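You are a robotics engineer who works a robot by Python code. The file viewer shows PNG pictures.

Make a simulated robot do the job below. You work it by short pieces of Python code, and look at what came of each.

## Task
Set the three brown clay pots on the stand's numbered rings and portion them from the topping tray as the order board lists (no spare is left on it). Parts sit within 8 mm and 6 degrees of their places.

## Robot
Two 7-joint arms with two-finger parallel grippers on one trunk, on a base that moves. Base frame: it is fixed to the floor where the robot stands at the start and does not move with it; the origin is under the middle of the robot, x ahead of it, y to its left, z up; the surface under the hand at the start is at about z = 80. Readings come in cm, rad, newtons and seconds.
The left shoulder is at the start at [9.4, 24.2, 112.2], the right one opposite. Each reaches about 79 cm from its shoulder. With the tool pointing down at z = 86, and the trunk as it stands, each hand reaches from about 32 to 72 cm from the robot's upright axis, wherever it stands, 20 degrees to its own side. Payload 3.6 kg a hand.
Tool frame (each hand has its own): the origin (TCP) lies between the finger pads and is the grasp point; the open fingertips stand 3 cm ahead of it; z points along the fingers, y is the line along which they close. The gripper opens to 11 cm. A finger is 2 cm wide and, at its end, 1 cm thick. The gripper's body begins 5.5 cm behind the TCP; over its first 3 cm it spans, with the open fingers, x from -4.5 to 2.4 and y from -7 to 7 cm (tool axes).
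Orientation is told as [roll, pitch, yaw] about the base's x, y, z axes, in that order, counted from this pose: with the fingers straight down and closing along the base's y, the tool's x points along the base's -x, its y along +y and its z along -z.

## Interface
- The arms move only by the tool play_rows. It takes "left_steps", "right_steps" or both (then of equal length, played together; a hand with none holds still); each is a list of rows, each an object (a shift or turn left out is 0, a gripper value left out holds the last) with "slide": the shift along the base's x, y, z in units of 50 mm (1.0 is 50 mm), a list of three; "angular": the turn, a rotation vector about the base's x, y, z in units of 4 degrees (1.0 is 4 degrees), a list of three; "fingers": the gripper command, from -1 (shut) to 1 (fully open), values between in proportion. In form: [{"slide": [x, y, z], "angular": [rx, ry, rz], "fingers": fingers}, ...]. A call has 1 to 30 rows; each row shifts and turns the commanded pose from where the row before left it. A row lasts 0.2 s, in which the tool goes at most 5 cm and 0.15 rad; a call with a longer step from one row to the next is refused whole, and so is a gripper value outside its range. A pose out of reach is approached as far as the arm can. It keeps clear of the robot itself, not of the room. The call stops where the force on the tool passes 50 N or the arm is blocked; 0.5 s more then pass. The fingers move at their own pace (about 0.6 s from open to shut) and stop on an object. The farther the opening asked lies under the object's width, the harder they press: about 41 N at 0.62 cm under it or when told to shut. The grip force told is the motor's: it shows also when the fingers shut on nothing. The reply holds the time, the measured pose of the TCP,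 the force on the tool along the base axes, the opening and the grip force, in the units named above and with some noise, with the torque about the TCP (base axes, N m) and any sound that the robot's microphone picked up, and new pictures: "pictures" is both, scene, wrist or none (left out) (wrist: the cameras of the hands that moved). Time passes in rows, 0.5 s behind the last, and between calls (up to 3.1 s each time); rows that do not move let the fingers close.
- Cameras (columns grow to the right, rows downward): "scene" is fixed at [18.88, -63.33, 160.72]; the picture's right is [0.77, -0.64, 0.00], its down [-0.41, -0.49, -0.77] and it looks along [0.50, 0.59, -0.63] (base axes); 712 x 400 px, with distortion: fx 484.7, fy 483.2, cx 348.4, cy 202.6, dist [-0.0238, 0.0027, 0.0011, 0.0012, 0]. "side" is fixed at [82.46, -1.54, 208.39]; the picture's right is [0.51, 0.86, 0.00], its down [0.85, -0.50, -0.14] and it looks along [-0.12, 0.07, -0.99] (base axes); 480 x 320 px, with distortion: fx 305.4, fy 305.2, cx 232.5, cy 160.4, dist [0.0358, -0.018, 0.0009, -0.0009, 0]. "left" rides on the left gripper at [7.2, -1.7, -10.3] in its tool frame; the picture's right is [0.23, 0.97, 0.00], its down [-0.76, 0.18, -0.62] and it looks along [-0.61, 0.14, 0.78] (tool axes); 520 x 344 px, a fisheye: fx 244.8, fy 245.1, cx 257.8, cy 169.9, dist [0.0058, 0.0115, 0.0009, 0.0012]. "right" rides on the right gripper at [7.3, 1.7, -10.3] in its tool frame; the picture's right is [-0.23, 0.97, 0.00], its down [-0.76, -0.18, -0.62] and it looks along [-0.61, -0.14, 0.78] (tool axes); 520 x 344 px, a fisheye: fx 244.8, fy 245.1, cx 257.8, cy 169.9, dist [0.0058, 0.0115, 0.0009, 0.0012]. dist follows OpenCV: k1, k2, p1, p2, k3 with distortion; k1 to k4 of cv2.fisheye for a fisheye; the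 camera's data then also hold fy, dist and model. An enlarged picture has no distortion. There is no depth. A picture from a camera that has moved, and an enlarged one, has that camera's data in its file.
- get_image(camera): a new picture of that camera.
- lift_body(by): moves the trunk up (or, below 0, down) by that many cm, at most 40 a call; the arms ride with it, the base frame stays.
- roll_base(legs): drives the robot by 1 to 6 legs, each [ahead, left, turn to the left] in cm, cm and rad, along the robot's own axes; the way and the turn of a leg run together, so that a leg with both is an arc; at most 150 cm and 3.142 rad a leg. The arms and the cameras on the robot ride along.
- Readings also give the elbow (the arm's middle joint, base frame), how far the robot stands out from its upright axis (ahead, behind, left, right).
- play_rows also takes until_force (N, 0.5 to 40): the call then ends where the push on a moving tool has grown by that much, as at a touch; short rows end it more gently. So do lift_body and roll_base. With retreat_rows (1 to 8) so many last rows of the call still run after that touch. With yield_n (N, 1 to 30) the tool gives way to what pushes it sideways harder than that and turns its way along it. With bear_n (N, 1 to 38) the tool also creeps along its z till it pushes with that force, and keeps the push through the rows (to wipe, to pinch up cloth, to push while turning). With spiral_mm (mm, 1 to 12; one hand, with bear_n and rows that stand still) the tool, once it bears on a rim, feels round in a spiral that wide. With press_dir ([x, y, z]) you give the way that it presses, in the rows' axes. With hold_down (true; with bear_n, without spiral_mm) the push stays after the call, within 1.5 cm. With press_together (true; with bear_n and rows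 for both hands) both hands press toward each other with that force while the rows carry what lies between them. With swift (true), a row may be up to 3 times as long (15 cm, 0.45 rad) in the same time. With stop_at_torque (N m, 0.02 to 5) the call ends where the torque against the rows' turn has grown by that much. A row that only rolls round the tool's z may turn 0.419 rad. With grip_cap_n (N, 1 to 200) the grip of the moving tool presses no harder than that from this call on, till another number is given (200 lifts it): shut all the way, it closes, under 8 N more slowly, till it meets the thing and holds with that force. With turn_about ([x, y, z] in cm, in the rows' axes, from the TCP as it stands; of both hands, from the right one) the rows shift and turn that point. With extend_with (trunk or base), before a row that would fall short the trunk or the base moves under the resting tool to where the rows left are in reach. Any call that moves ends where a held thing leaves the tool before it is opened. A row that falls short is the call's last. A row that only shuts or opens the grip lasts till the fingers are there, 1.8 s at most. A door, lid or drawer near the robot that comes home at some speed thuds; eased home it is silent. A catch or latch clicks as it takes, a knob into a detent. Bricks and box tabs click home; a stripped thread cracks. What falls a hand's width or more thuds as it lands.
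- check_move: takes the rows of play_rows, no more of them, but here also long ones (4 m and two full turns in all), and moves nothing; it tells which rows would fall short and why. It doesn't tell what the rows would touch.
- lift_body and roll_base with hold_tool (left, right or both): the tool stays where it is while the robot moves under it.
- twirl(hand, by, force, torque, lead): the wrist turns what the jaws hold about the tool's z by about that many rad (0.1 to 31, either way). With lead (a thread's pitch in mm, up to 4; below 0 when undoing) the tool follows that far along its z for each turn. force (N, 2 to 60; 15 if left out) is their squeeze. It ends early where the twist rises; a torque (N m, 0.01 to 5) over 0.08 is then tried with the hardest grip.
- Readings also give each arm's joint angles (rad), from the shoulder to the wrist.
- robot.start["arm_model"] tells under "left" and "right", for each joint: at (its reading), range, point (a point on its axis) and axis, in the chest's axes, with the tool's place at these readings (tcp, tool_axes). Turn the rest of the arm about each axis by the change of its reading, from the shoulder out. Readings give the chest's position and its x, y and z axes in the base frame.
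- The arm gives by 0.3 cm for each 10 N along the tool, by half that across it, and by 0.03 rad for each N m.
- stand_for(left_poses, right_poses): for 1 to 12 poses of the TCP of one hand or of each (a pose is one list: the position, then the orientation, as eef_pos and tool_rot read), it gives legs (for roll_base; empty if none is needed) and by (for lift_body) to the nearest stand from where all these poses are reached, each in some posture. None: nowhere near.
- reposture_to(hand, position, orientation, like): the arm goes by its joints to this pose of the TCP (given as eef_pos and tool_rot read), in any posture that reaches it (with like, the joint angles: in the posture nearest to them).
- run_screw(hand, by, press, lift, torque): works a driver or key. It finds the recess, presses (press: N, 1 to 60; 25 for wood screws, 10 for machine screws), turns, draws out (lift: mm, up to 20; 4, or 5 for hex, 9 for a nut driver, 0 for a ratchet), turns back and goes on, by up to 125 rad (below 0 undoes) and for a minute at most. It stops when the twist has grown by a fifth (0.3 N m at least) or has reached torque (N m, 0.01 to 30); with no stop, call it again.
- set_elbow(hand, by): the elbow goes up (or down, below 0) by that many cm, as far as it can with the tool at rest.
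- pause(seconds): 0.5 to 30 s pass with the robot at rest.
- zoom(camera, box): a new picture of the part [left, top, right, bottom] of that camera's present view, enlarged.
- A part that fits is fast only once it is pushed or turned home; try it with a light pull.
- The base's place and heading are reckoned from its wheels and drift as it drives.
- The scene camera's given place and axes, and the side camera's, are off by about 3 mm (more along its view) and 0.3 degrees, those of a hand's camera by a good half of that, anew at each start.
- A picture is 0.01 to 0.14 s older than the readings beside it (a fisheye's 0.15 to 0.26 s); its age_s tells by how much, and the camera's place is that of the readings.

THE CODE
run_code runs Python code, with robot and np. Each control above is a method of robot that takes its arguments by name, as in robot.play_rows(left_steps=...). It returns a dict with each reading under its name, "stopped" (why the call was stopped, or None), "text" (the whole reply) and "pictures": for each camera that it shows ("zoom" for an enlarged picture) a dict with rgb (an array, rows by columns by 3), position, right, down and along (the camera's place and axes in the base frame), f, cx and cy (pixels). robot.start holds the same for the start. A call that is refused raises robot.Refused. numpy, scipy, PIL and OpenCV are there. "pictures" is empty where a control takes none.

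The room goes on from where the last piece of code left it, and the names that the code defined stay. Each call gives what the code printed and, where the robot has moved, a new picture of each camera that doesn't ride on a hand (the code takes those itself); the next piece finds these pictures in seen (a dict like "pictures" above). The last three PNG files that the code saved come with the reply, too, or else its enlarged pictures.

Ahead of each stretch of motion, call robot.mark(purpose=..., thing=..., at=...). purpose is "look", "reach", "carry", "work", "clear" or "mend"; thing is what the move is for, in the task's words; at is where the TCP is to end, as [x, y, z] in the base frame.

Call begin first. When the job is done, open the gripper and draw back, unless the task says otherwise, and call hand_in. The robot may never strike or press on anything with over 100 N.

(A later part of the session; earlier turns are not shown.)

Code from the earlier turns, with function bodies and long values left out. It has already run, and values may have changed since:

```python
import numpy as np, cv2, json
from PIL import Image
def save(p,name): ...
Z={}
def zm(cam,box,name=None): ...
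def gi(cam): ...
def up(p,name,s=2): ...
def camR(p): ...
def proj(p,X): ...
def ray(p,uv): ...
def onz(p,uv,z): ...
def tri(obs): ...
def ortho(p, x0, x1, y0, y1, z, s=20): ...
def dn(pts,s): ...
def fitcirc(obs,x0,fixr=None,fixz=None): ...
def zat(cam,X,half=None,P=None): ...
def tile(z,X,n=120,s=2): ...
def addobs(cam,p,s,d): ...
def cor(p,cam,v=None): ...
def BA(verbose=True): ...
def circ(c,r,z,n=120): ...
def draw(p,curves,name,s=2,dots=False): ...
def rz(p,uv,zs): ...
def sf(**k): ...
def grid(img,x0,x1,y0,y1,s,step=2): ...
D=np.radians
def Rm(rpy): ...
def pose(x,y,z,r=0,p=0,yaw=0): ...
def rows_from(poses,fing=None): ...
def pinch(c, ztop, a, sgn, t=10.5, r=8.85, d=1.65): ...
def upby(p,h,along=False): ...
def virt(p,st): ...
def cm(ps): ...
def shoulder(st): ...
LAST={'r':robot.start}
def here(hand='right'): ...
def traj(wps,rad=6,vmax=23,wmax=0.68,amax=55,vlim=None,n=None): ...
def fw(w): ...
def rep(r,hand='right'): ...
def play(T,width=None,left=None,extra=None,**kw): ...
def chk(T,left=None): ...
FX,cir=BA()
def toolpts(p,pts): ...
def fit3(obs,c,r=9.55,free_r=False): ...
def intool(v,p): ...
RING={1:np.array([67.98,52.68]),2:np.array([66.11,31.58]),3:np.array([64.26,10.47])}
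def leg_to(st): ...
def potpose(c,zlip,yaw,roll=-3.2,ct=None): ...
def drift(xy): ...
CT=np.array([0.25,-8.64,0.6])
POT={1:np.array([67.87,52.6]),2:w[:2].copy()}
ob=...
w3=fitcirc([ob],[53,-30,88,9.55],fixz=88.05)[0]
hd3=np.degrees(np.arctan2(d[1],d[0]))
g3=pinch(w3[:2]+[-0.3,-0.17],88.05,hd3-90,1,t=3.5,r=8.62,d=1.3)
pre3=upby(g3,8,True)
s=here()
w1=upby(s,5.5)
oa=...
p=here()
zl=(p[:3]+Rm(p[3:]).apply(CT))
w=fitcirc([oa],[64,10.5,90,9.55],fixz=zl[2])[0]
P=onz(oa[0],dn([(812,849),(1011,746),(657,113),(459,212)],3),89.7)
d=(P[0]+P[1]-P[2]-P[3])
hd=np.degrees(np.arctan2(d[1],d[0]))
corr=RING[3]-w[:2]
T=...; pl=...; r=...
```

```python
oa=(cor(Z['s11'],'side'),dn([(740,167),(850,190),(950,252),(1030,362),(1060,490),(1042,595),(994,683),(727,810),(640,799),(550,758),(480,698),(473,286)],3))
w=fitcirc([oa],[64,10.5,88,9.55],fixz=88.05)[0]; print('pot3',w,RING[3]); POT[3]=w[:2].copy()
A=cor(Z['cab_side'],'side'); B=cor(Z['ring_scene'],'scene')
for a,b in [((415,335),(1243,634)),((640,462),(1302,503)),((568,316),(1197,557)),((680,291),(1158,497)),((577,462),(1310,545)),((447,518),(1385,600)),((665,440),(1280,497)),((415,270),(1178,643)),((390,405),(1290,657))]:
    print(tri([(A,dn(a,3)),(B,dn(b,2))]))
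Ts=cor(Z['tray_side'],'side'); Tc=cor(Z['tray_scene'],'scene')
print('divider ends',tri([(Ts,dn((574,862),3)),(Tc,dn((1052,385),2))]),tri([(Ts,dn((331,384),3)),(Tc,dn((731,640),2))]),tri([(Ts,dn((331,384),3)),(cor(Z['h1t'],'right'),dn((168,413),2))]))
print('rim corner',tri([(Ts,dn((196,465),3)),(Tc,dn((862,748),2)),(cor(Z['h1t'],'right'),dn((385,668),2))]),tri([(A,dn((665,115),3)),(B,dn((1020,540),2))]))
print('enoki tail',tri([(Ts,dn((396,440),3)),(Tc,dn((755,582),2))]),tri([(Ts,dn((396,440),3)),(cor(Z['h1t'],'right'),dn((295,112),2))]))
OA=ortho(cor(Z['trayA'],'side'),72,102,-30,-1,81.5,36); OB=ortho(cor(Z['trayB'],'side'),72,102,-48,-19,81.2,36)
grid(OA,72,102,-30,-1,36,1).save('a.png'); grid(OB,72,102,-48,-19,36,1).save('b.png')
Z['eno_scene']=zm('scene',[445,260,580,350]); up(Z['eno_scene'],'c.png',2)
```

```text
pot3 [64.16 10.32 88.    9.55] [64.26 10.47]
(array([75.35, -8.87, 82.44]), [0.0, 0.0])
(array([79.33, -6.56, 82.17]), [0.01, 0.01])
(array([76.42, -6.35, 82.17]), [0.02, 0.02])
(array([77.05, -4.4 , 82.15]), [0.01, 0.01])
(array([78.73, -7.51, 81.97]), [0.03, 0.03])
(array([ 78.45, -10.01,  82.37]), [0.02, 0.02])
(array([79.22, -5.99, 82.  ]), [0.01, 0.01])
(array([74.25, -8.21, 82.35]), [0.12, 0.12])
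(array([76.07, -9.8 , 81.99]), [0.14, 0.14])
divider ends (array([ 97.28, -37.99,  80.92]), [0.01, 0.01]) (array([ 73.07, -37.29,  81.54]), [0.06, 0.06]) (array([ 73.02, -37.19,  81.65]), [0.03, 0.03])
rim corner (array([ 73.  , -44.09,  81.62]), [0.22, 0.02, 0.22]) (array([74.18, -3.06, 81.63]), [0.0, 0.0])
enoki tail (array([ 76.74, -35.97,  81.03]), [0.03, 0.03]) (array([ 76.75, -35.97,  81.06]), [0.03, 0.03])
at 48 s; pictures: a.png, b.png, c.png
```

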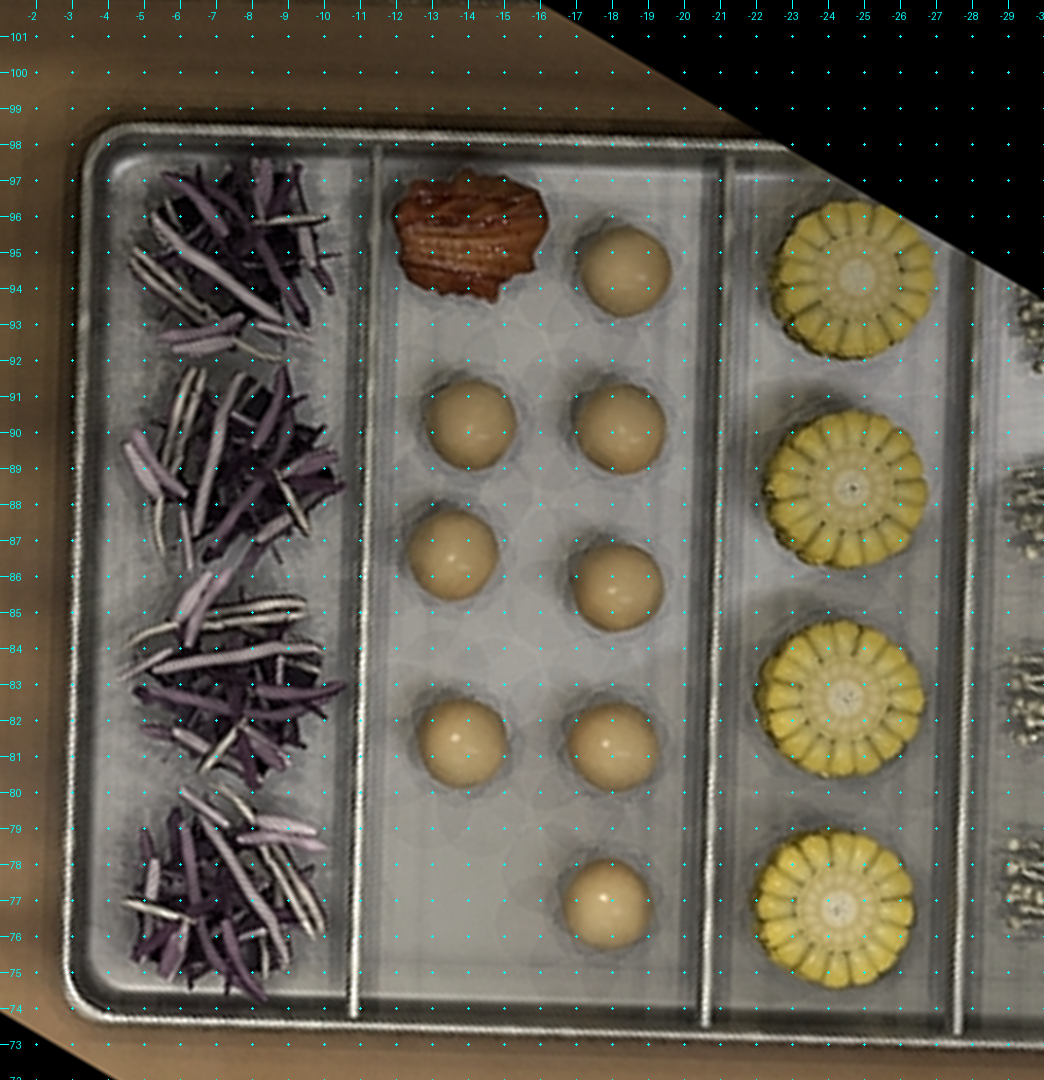

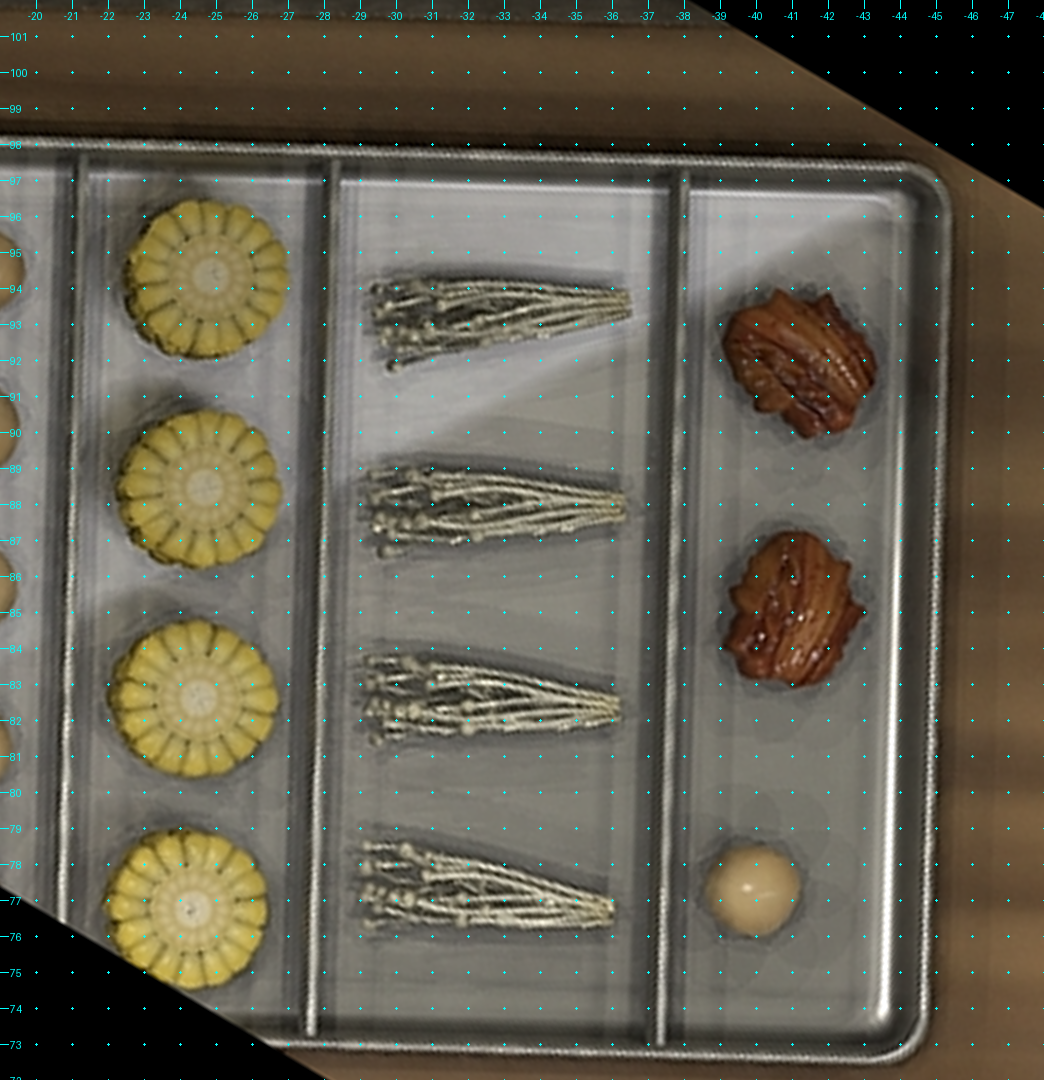

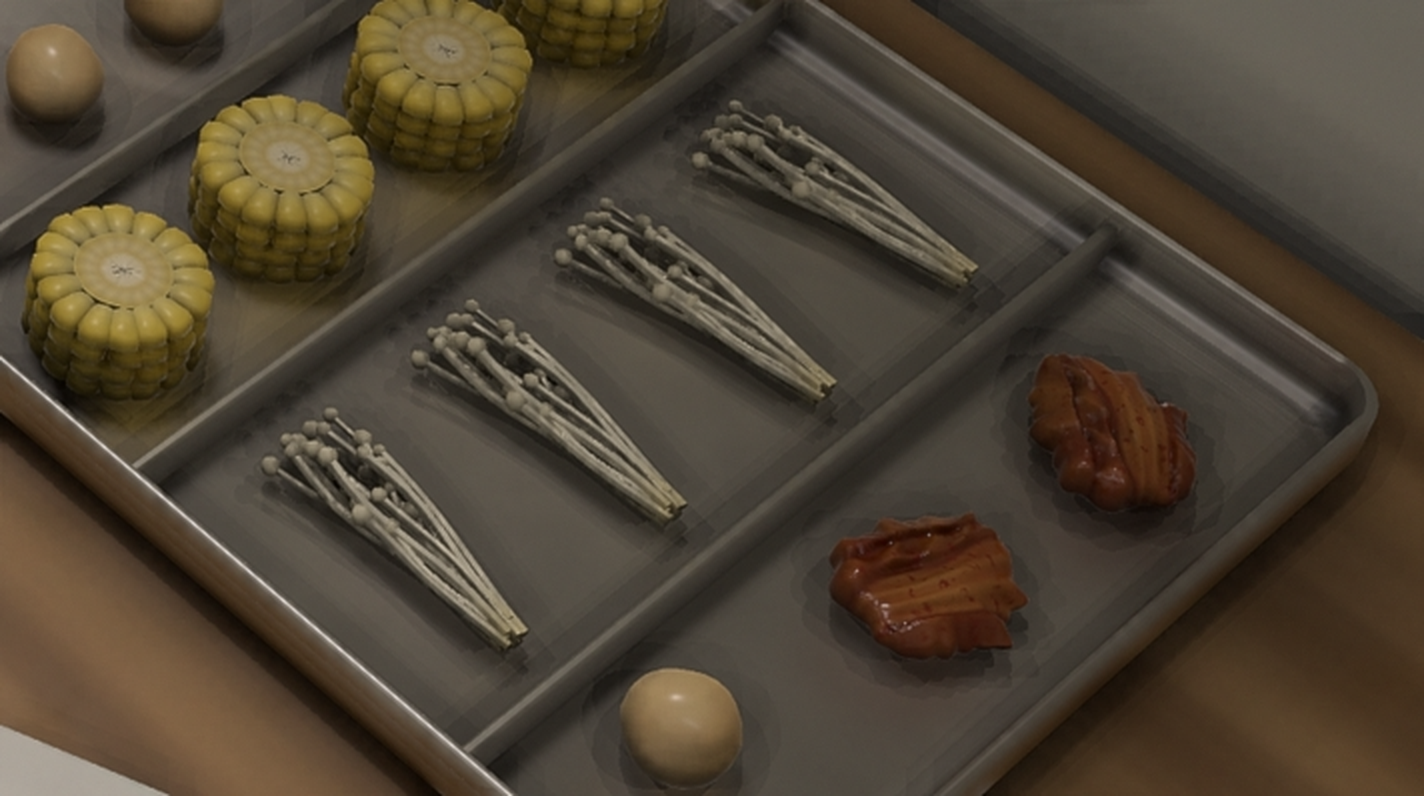

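```python
from scipy.optimize import minimize
def circles(kind,x,y,psi):
    t=np.array([np.cos(psi),np.sin(psi)])
    if kind=='enoki': return [(x+t[0]*s,y+t[1]*s,r) for s,r in [(-2.6,1.15),(-1.2,1.15),(0,1.1),(1.2,1.15),(2.6,1.15)]]
    return [(x,y,dict(cab=2.65,ball=1.3,corn=2.25,kim=2.15)[kind])]
REL=dict(cab=5.6,ball=3.3,corn=5.2,kim=4.8,enoki=2.9)
def fingers2d(w,x,y,psi):
    t=np.array([np.cos(psi),np.sin(psi)]); n=np.array([-t[1],t[0]])
    return [(x+a*t[0]+b*n[0],y+a*t[1]+b*n[1],0.6) for a in(-.5,.5) for b in(-(w/2+.5),w/2+.5)]
def clears(items,v,fixed=()):
    out=[]; placed=list(fixed)
    for i,(kind,psi0) in enumerate(items):
        x,y,psi=v[3*i:3*i+3]; cs=circles(kind,x,y,psi); al=np.array(cs+fingers2d(REL[kind],x,y,psi))
        out+=list(7.35-np.hypot(al[:,0],al[:,1])-al[:,2])
        if placed:
            Pp=np.array(placed); out+=list((np.hypot(al[:,None,0]-Pp[None,:,0],al[:,None,1]-Pp[None,:,1])-al[:,None,2]-Pp[None,:,2]).ravel())
        placed+=cs
    return np.array(out)
def layout(items,fixed=(),tries=25,span=35,seed=0,extra=None):
    rng=np.random.default_rng(seed); best=None; n=len(items); p0=np.array([D(a) for k,a in items])
    for t in range(tries):
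        v=np.c_[rng.uniform(-4,4,(n,2)),p0].ravel()
        bnd=sum([[(-6,6),(-6,6),(a-D(span),a+D(span))] for a in p0],[])+[(-3,1.0)]
        cons=[dict(type='ineq',fun=lambda u:clears(items,u[:-1],fixed)-u[-1])]
        if extra: cons.append(dict(type='ineq',fun=lambda u:extra(u[:-1].reshape(-1,3))))
        s=minimize(lambda u:-u[-1]+0.08*np.sum((u[2:-1:3]-p0)**2),np.r_[v,-1],bounds=bnd,constraints=cons,method='SLSQP',options=dict(maxiter=80))
        if s.success and (best is None or s.fun<best.fun): best=s
    v=best.x[:-1].reshape(-1,3); print('clearance',round(best.x[-1],2))
    for (k,a),q in zip(items,v): print(k,q[:2],round(np.degrees(q[2])))
    return v
LAY3=layout([('cab',-133),('ball',-92),('ball',-92),('ball',-92),('enoki',-88),('enoki',-90)])
```

```text
clearance 0.44
cab [-1.02 -2.02] -133
ball [ 2.66 -4.74] -61
ball [0.95 5.35] -100
ball [1.17 2.32] -92
enoki [-3.12  2.96] -117
enoki [ 4.32 -0.  ] -84
at 48 s; pictures: none, as the robot has not moved
```

```python
def potclear(T,w,below=3.6,rad=2.0):
    # least gap between the finger tips / held piece and the pots' walls and handles along a path
    best=9; 
    Td=np.array([np.interp(np.linspace(0,len(T)-1,len(T)*6),np.arange(len(T)),T[:,k]) for k in range(6)]).T
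    for p in Td:
        pts=[[a,b,3] for a in(-1,1) for b in(-w/2-1,w/2+1)]+[[rad*np.cos(t),rad*np.sin(t),below] for t in np.linspace(0,6.28,9)]+[[a,b,-5.5] for a in(-4.5,2.4) for b in(-7,0,7)]
        Q=toolpts(p,pts)
        for k,c in POT.items():
            d=Q[:,:2]-c; r=np.hypot(d[:,0],d[:,1]); ang=np.abs(np.degrees(np.arctan((d[:,1]/np.where(abs(d[:,0])<1e-6,1e-6,d[:,0]))))+5)
            ro=np.where(ang<24,11.2,9.6); ri=7.6+0.6*np.clip((Q[:,2]-82)/6,0,1)
            dr=np.maximum(np.maximum(ri-r,r-ro),0); dz=np.maximum(Q[:,2]-88.35,0); best=min(best,np.hypot(dr,dz).min())
    return round(float(best),2)
def attop(p,z): q=p.copy(); q[2]=z; return q
def W(xy,z,yaw,roll=0,pitch=0): xy=np.array(xy,float); q=xy+drift(xy); return pose(q[0],q[1],z,roll,pitch,yaw)
CAB={1:(77.36,-7.07),2:(83.22,-7.33),3:(88.92,-7.53)}
pk=W(CAB[2],83.7,-133.6)
s=here(); w1=upby(s,7.5,True)
T=traj([s,w1,attop(pk,94),attop(pk,87.5)],rad=[(2.4,6),(8,5)])
print(len(T),chk(T))
robot.mark(purpose='clear',thing='pot on ring POT 3',at=[float(v) for v in w1[:3]])
r=robot.play_rows(right_steps=[{'fingers':fw(3.8)}]); rep(r)
robot.mark(purpose='reach',thing='red cabbage for pot 3',at=[float(v) for v in pk[:3]])
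r=play(T,width=[None]*3+[5.6]+[None]*(len(T)-5))
Z['h12']=zm('right',[150,10,390,200]); up(Z['h12'],'a.png',2)
H12=gi('right'); up(H12,'b.png',3)
```

```text
12 True
t=48.2 stop None pos [63.23  1.73 86.89] rpy [  -3.84   -0.06 -188.  ] F [ 0.8 -0.3  0.1] T [-0.01  0.01  0.03] w 3.77 g 0.0
t=50.8 stop None pos [82.99 -7.66 87.66] rpy [   0.46    0.11 -134.01] F [ 0.4 -0.4  0.6] T [-0.01  0.01  0.  ] w 5.57 g 0.1
at 51 s; pictures: scene, side, a.png, b.png
```

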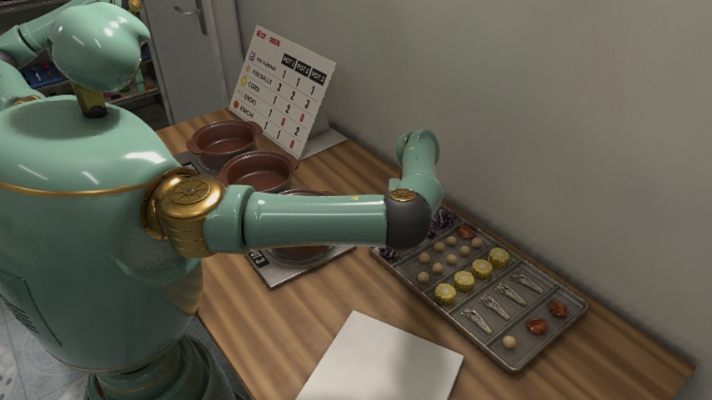

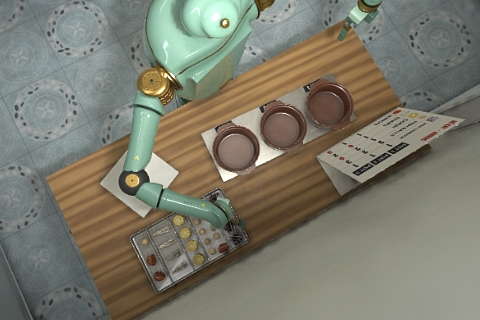

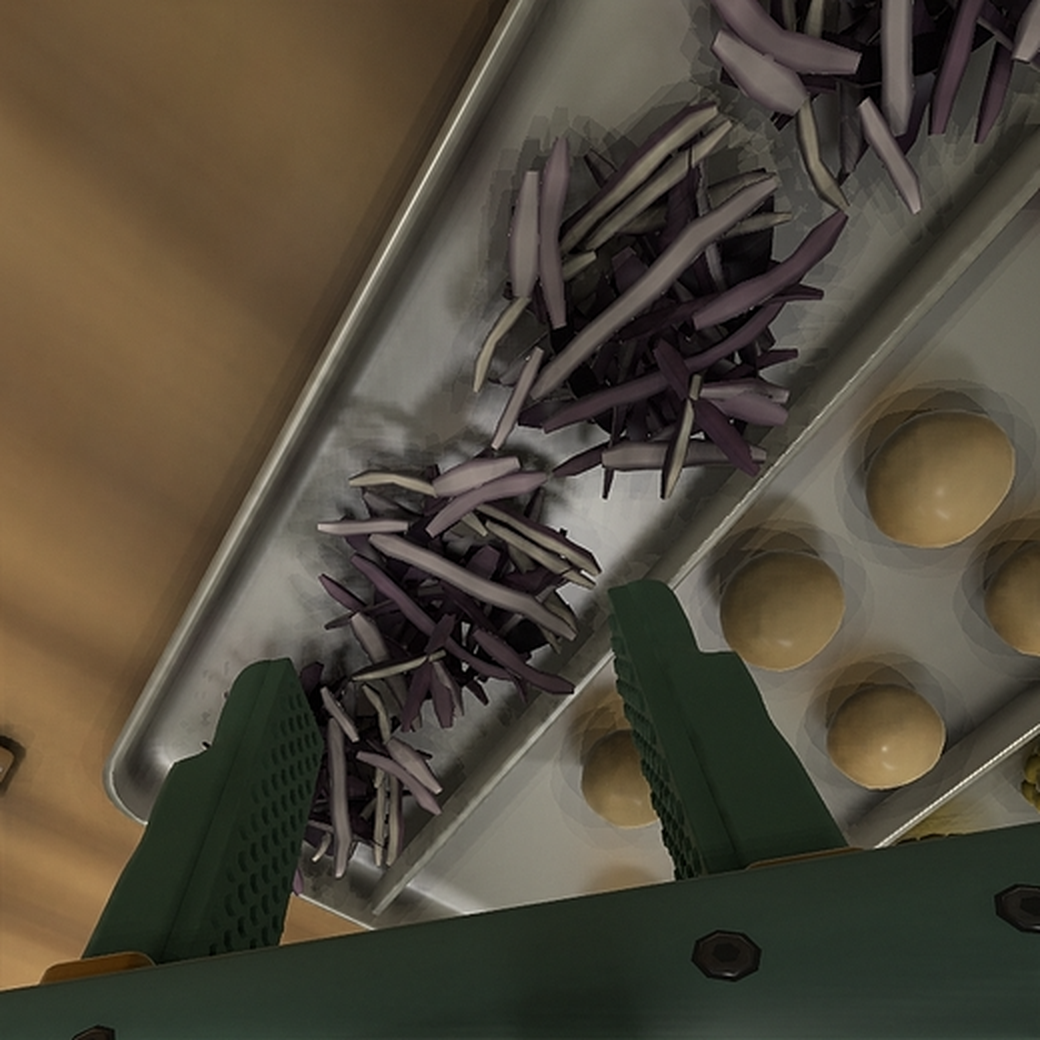

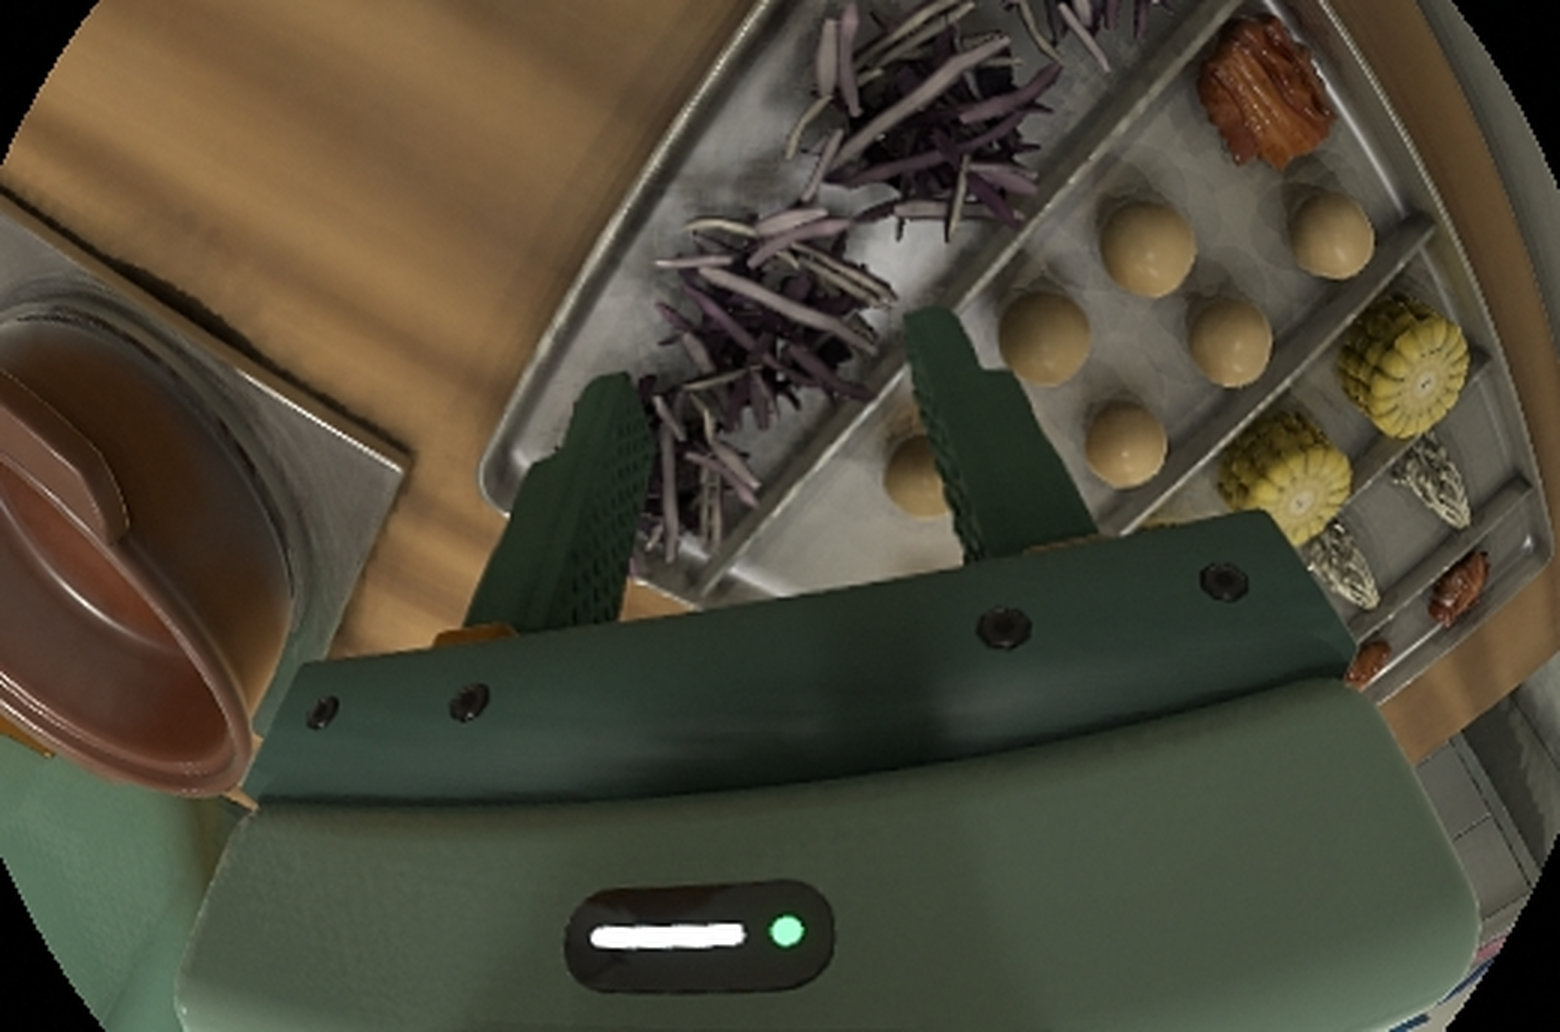

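```python
def cone(p,pts):
    d=ray(p,pts); a=np.linalg.lstsq(d,np.ones(len(d)),rcond=None)[0]; c=1/np.linalg.norm(a); return a*c,np.arccos(c)
def ballpos(p,pts,z=81.5):
    a,th=cone(p,pts); t=(z-p['position'][2])/a[2]; return p['position']+a*t,t*np.sin(th)
h=cor(Z['h12'],'right')
BALL={1:(76.9,-17.88),2:(81.38,-13.85),3:(81.28,-18.0),4:(86.6,-13.6),5:(85.7,-18.14),6:(90.22,-14.08),7:(90.13,-18.25),8:(94.47,-18.35)}
for k,pts in {6:[(867,485),(935,547),(1015,465),(955,411),(890,437),(990,520)],4:[(721,610),(778,669),(845,603),(790,551),(825,650)],5:[(828,738),(885,789),(945,732),(890,685),(927,773)]}.items():
    X,rad=ballpos(h,dn(pts,2)); print(k,X,round(rad,2),X[:2]-BALL[k],drift(X))
hf=cor(H12,'right')
for k,pts in {7:[(1188,342),(1230,388),(1272,342),(1232,298)],8:[(1291,235),(1337,279),(1374,240),(1328,192)]}.items():
    X,rad=ballpos(hf,dn(pts,3)); print(k,X,round(rad,2),X[:2]-BALL[k],drift(X))
print('corn',onz(hf,dn([(1300,503),(1425,383)],3),82.7)-np.array([FX['c3'],FX['c4']]))
print('divider',onz(h,dn((375,912),2),81.6),onz(A,dn((284,318),3),81.6), 'strand',onz(h,dn([(575,632),(372,540)],2),82.3),onz(A,dn([(617,785),(818,625)],3),82.3))
def fingerlines(p,w):
    out=[]
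    for sg in(-1,1):
        out.append(toolpts(p,[[-1,sg*w/2,3],[1,sg*w/2,3],[1,sg*(w/2+1),3],[-1,sg*(w/2+1),3],[-1,sg*w/2,3]]))
    return out
draw(h,fingerlines(pk,5.6)+[circ(pk[:2],2.2,81.5)]+fingerlines(here(),5.57),'a.png')
```

```text
6 [ 90.15 -14.48  81.5 ] 1.24 [-0.07 -0.4 ] [-0.2  -0.32]
4 [ 86.59 -13.94  81.5 ] 1.23 [-0.01 -0.34] [-0.2 -0.3]
5 [ 85.66 -18.45  81.5 ] 1.24 [-0.04 -0.31] [-0.22 -0.29]
7 [ 89.96 -18.59  81.5 ] 1.25 [-0.17 -0.34] [-0.22 -0.32]
8 [ 94.38 -18.76  81.5 ] 1.21 [-0.09 -0.41] [-0.22 -0.34]
corn [[-0.12 -0.21  0.02]
 [-0.23 -0.32  0.02]]
divider [[ 74.05 -11.02  81.6 ]] [[ 73.84 -10.8   81.6 ]] strand [[ 84.05 -10.19  82.3 ]
 [ 83.44  -5.7   82.3 ]] [[84.01 -9.75 82.3 ]
 [83.41 -5.27 82.3 ]]
at 51 s; pictures: a.png
```

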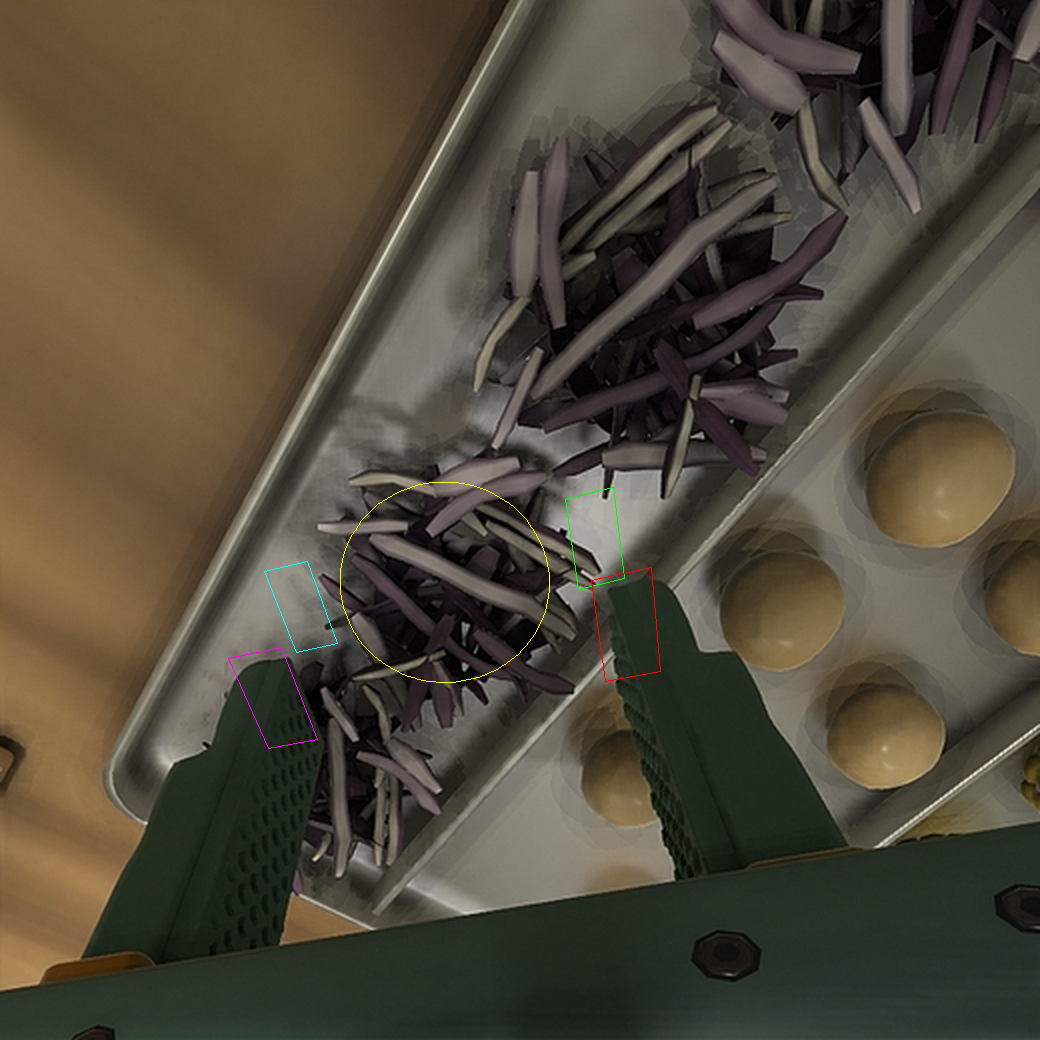

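```python
pk=W(CAB[2],83.7,-133.6); pk[:2]+=[0.05,0]
T=traj([here(),pk],vmax=2.5,amax=30)
r=play(T,until_force=4)
if not r['stopped']:
    r=robot.play_rows(right_steps=[{'fingers':-1.0}],grip_cap_n=8); rep(r)
Z['h13']=zm('right',[150,10,390,200]); up(Z['h13'],'a.png',2)
```

```text
t=53.0 stop None pos [83.12 -7.39 83.62] rpy [  -0.06   -0.17 -133.56] F [-0.6  0.1  0. ] T [-0.02  0.03 -0.02] w 5.57 g 0.0
t=54.1 stop None pos [83.15 -7.4  83.64] rpy [  -0.11   -0.17 -133.56] F [ 0.1  0.2 -0.5] T [ 0.    0.01 -0.01] w 4.56 g 6.8
at 54 s; pictures: scene, side, a.png
```

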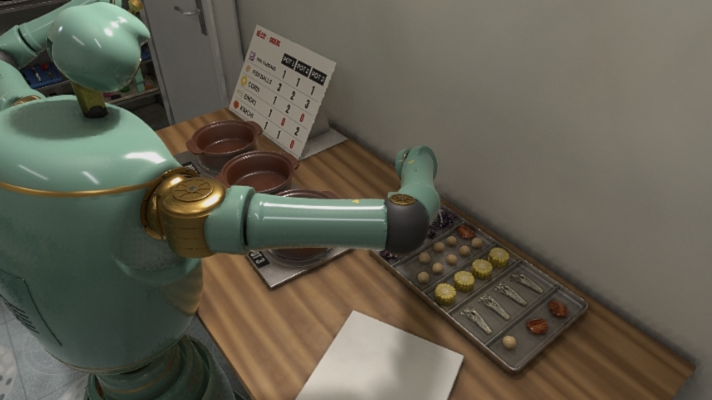

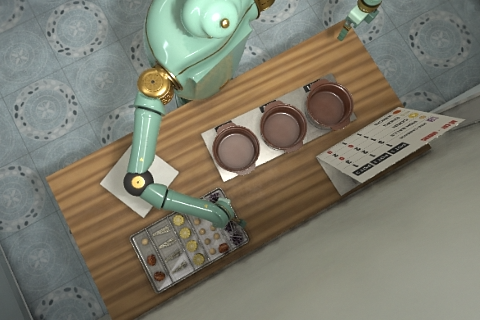

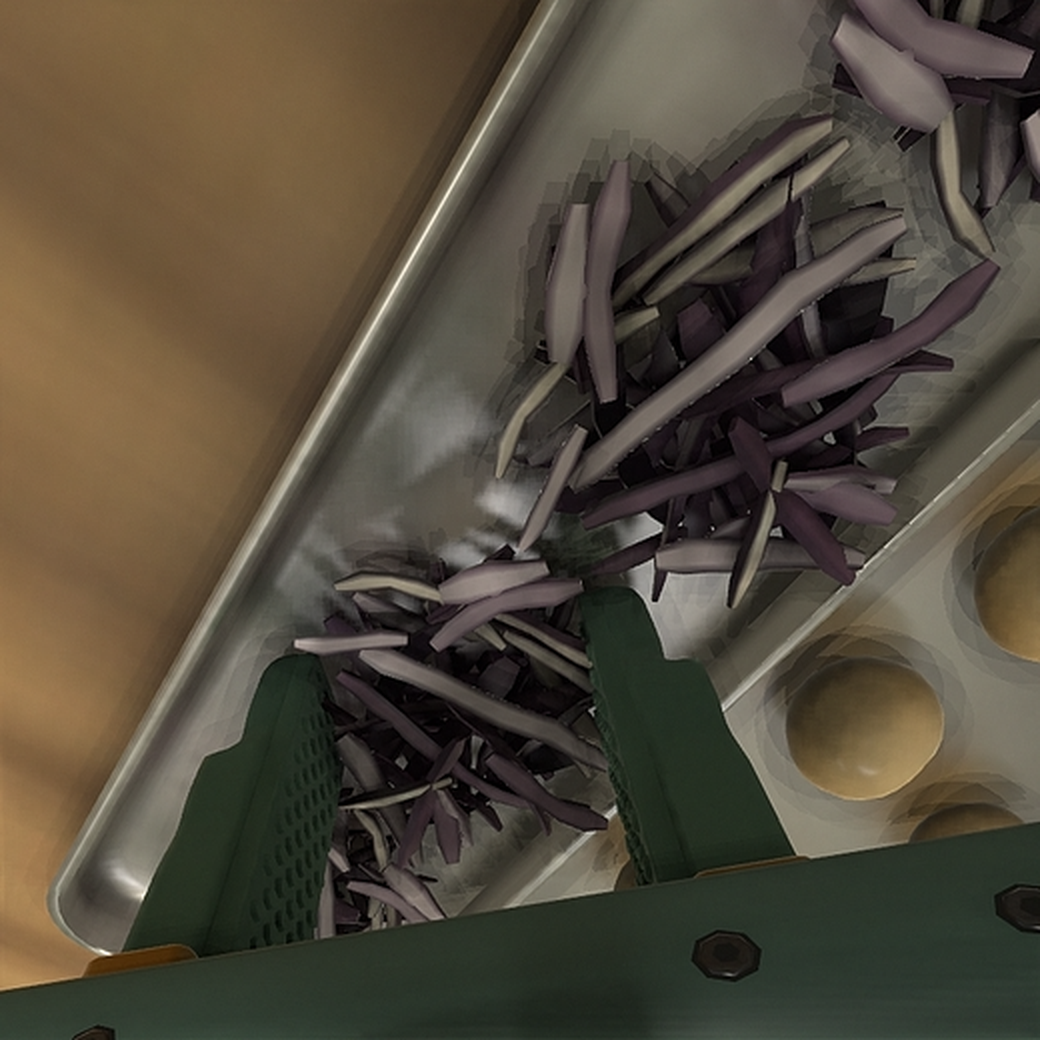

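```python
def arc(s,e,top=94.5,up=(6,8),dn_=(6,3.5),vz=9,zs=None,mid=None):
    wp=[s,attop(s,top)]+(mid or [])+[attop(e,top),e]; rad=[up]+[15]*len(mid or [])+[dn_]
    return traj(wp,rad=rad,amax=45,vlim=lambda p: min(23,vz+4.0*max(0,p[2]-e[2]-1.5)) if np.hypot(*(p[:2]-e[:2]))<2 else 23)
def drop(k,q,z): return W(POT[k]+q[:2],z,np.degrees(q[2]))
e=drop(3,LAY3[0],86.2)
T=arc(here(),e); print(len(T),chk(T),potclear(T,4.6,rad=2.4))
robot.mark(purpose='carry',thing='red cabbage into pot 3',at=[float(v) for v in attop(e,85.1)[:3]])
r=play(T)
if not r['stopped']:
    r=play(traj([here(),attop(e,84.4)],vmax=1.8,amax=30),until_force=2.5)
Z['h14']=zm('right',[150,10,390,200]); up(Z['h14'],'a.png',2)
```

```text
13 True 2.44
t=56.9 stop None pos [63.1   7.99 86.36] rpy [  -0.34    0.11 -133.16] F [-0.1  0.2  0.1] T [-0.01 -0.03  0.03] w 4.56 g 7.1
t=58.3 stop stopped in row 5 (right hand): the force on the tool changed by as much as was asked; the commanded pose now lies on the row's line, as far along as the tool got pos [63.19  8.16 85.44] rpy [  -0.06   -0.06 -132.75] F [-0.4  0.4 -1.1] T [-0.01  0.04 -0.01] w 4.56 g 7.1
at 58 s; pictures: scene, side, a.png
```

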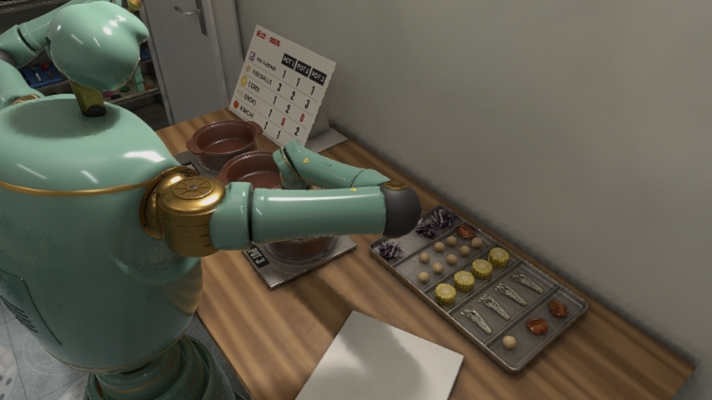

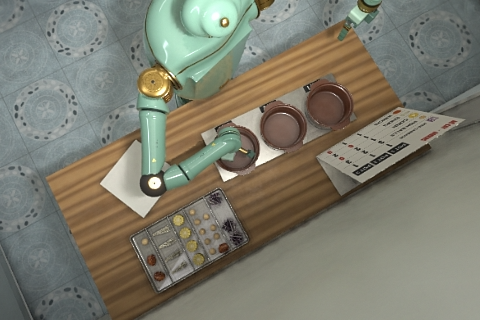

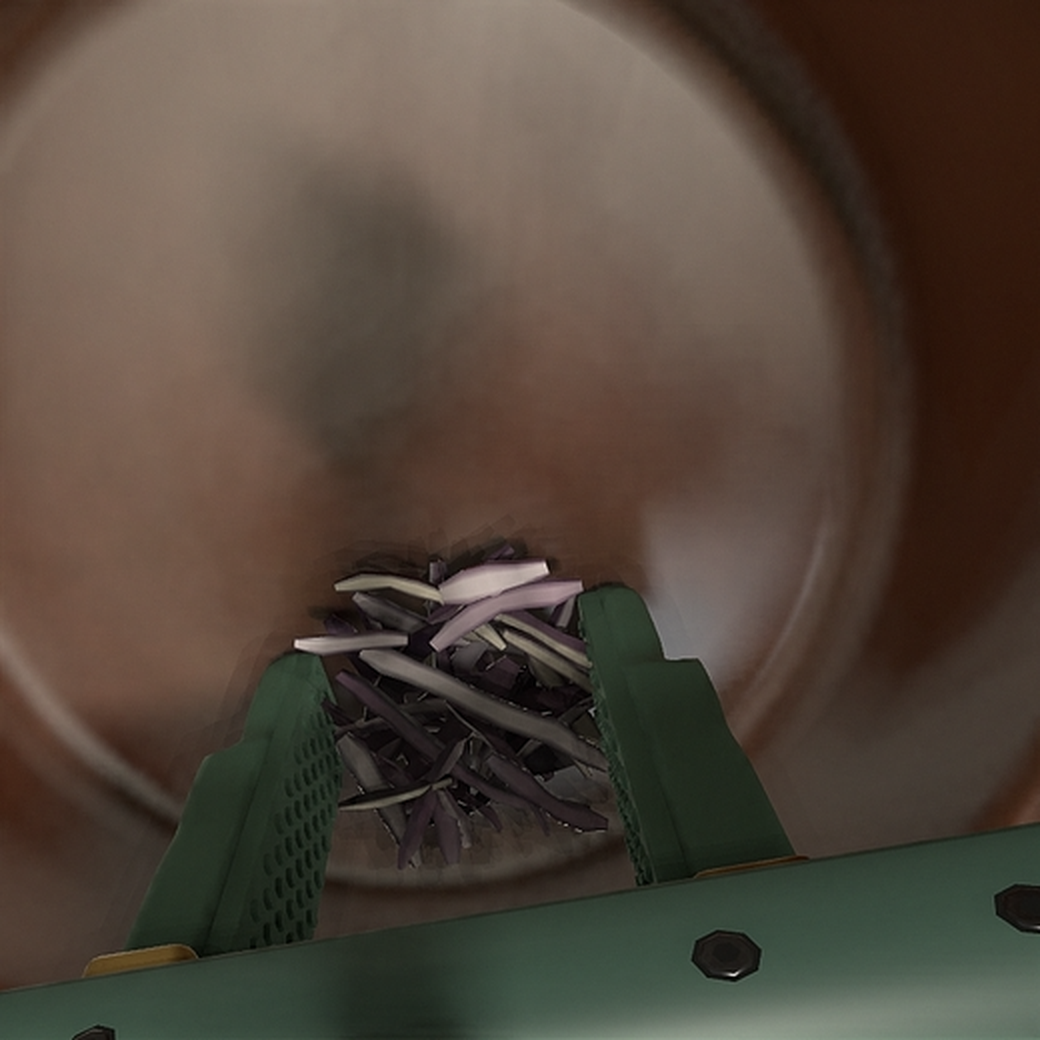

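```python
DZ=1.85
def release(w,what):
    robot.mark(purpose='clear',thing=what,at=[float(v) for v in here()[:3]])
    r=robot.play_rows(right_steps=[{'fingers':fw(w)}]); rep(r); return r
def reach(pk,w,what,w0=None,mid=None,close=True,name=None):
    s=here(); T=arc(s,pk,up=(3.5,6),dn_=(10,6.5),vz=6,mid=mid)
    pc=potclear(T,max(w,w0 or LAST['r']['right_width']),rad=0,below=3); ok=chk(T); print('reach rows',len(T)-1,'clear',pc)
    assert ok and pc>0.3
    i=int(np.argmax(T[:,2]>89)); ws=[None]*(len(T)-1); ws[i]=w
    robot.mark(purpose='reach',thing=what,at=[float(v) for v in pk[:3]])
    r=play(T,width=ws); print('   err',here()[:3]-pk[:3])
    if name: Z[name]=zm('right',[170,30,370,200])
    assert not r['stopped']
    if close: return grip()
    return r
def grip():
    r=robot.play_rows(right_steps=[{'fingers':-1.0}],grip_cap_n=8); rep(r); return r
def carry(e,what,rad=1.3,mid=None):
    w=LAST['r']['right_width']; T=arc(here(),e,up=(6.5,9),dn_=(6,3.8),vz=6,mid=mid); pc=potclear(T,w,rad=rad); ok=chk(T); print('carry rows',len(T)-1,'clear',pc)
    assert ok and pc>0.3
    robot.mark(purpose='carry',thing=what,at=[float(v) for v in e[:3]])
    r=play(T); print('   err',here()[:3]-e[:3]); assert not r['stopped']; return r
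def mosaic(names,fn,s=1.5):
    ims=[Image.fromarray(Z[n]['rgb']) for n in names]; ims=[i.resize((int(i.width*s),int(i.height*s)),Image.LANCZOS) for i in ims]
    M=Image.new('RGB',(sum(i.width for i in ims),max(i.height for i in ims))); x=0
    for i in ims: M.paste(i,(x,0)); x+=i.width
    M.save(fn)
release(5.5,'red cabbage in pot 3')
pk=W(BALL[2],83.7,-92); pk[:2]+=[0.05,0]
r=reach(pk,3.5,'fish ball for pot 3',name='p')
Z['q']=zm('right',[170,30,370,200]); mosaic(['p','q'],'a.png')
Z['pot']=zm('side',[205,120,270,180]); up(Z['pot'],'b.png',2)
```

```text
t=58.9 stop None pos [63.23  8.17 85.39] rpy [  -0.06   -0.06 -132.75] F [ 1.  -1.2 -0.4] T [0. 0. 0.] w 5.57 g 0.0
reach rows 13 clear 2.06
t=61.9 stop None pos [ 80.99 -14.17  83.65] rpy [  0.     0.34 -92.13] F [-0.8  0.6 -0.7] T [ 0.03  0.   -0.02] w 3.47 g 0.1
   err [-0.24 -0.05 -0.05]
t=63.6 stop None pos [ 81.01 -14.16  83.69] rpy [  0.     0.34 -92.13] F [0.  0.2 1.5] T [ 0.01  0.01 -0.02] w 2.33 g 8.5
at 64 s; pictures: scene, side, a.png, b.png
```

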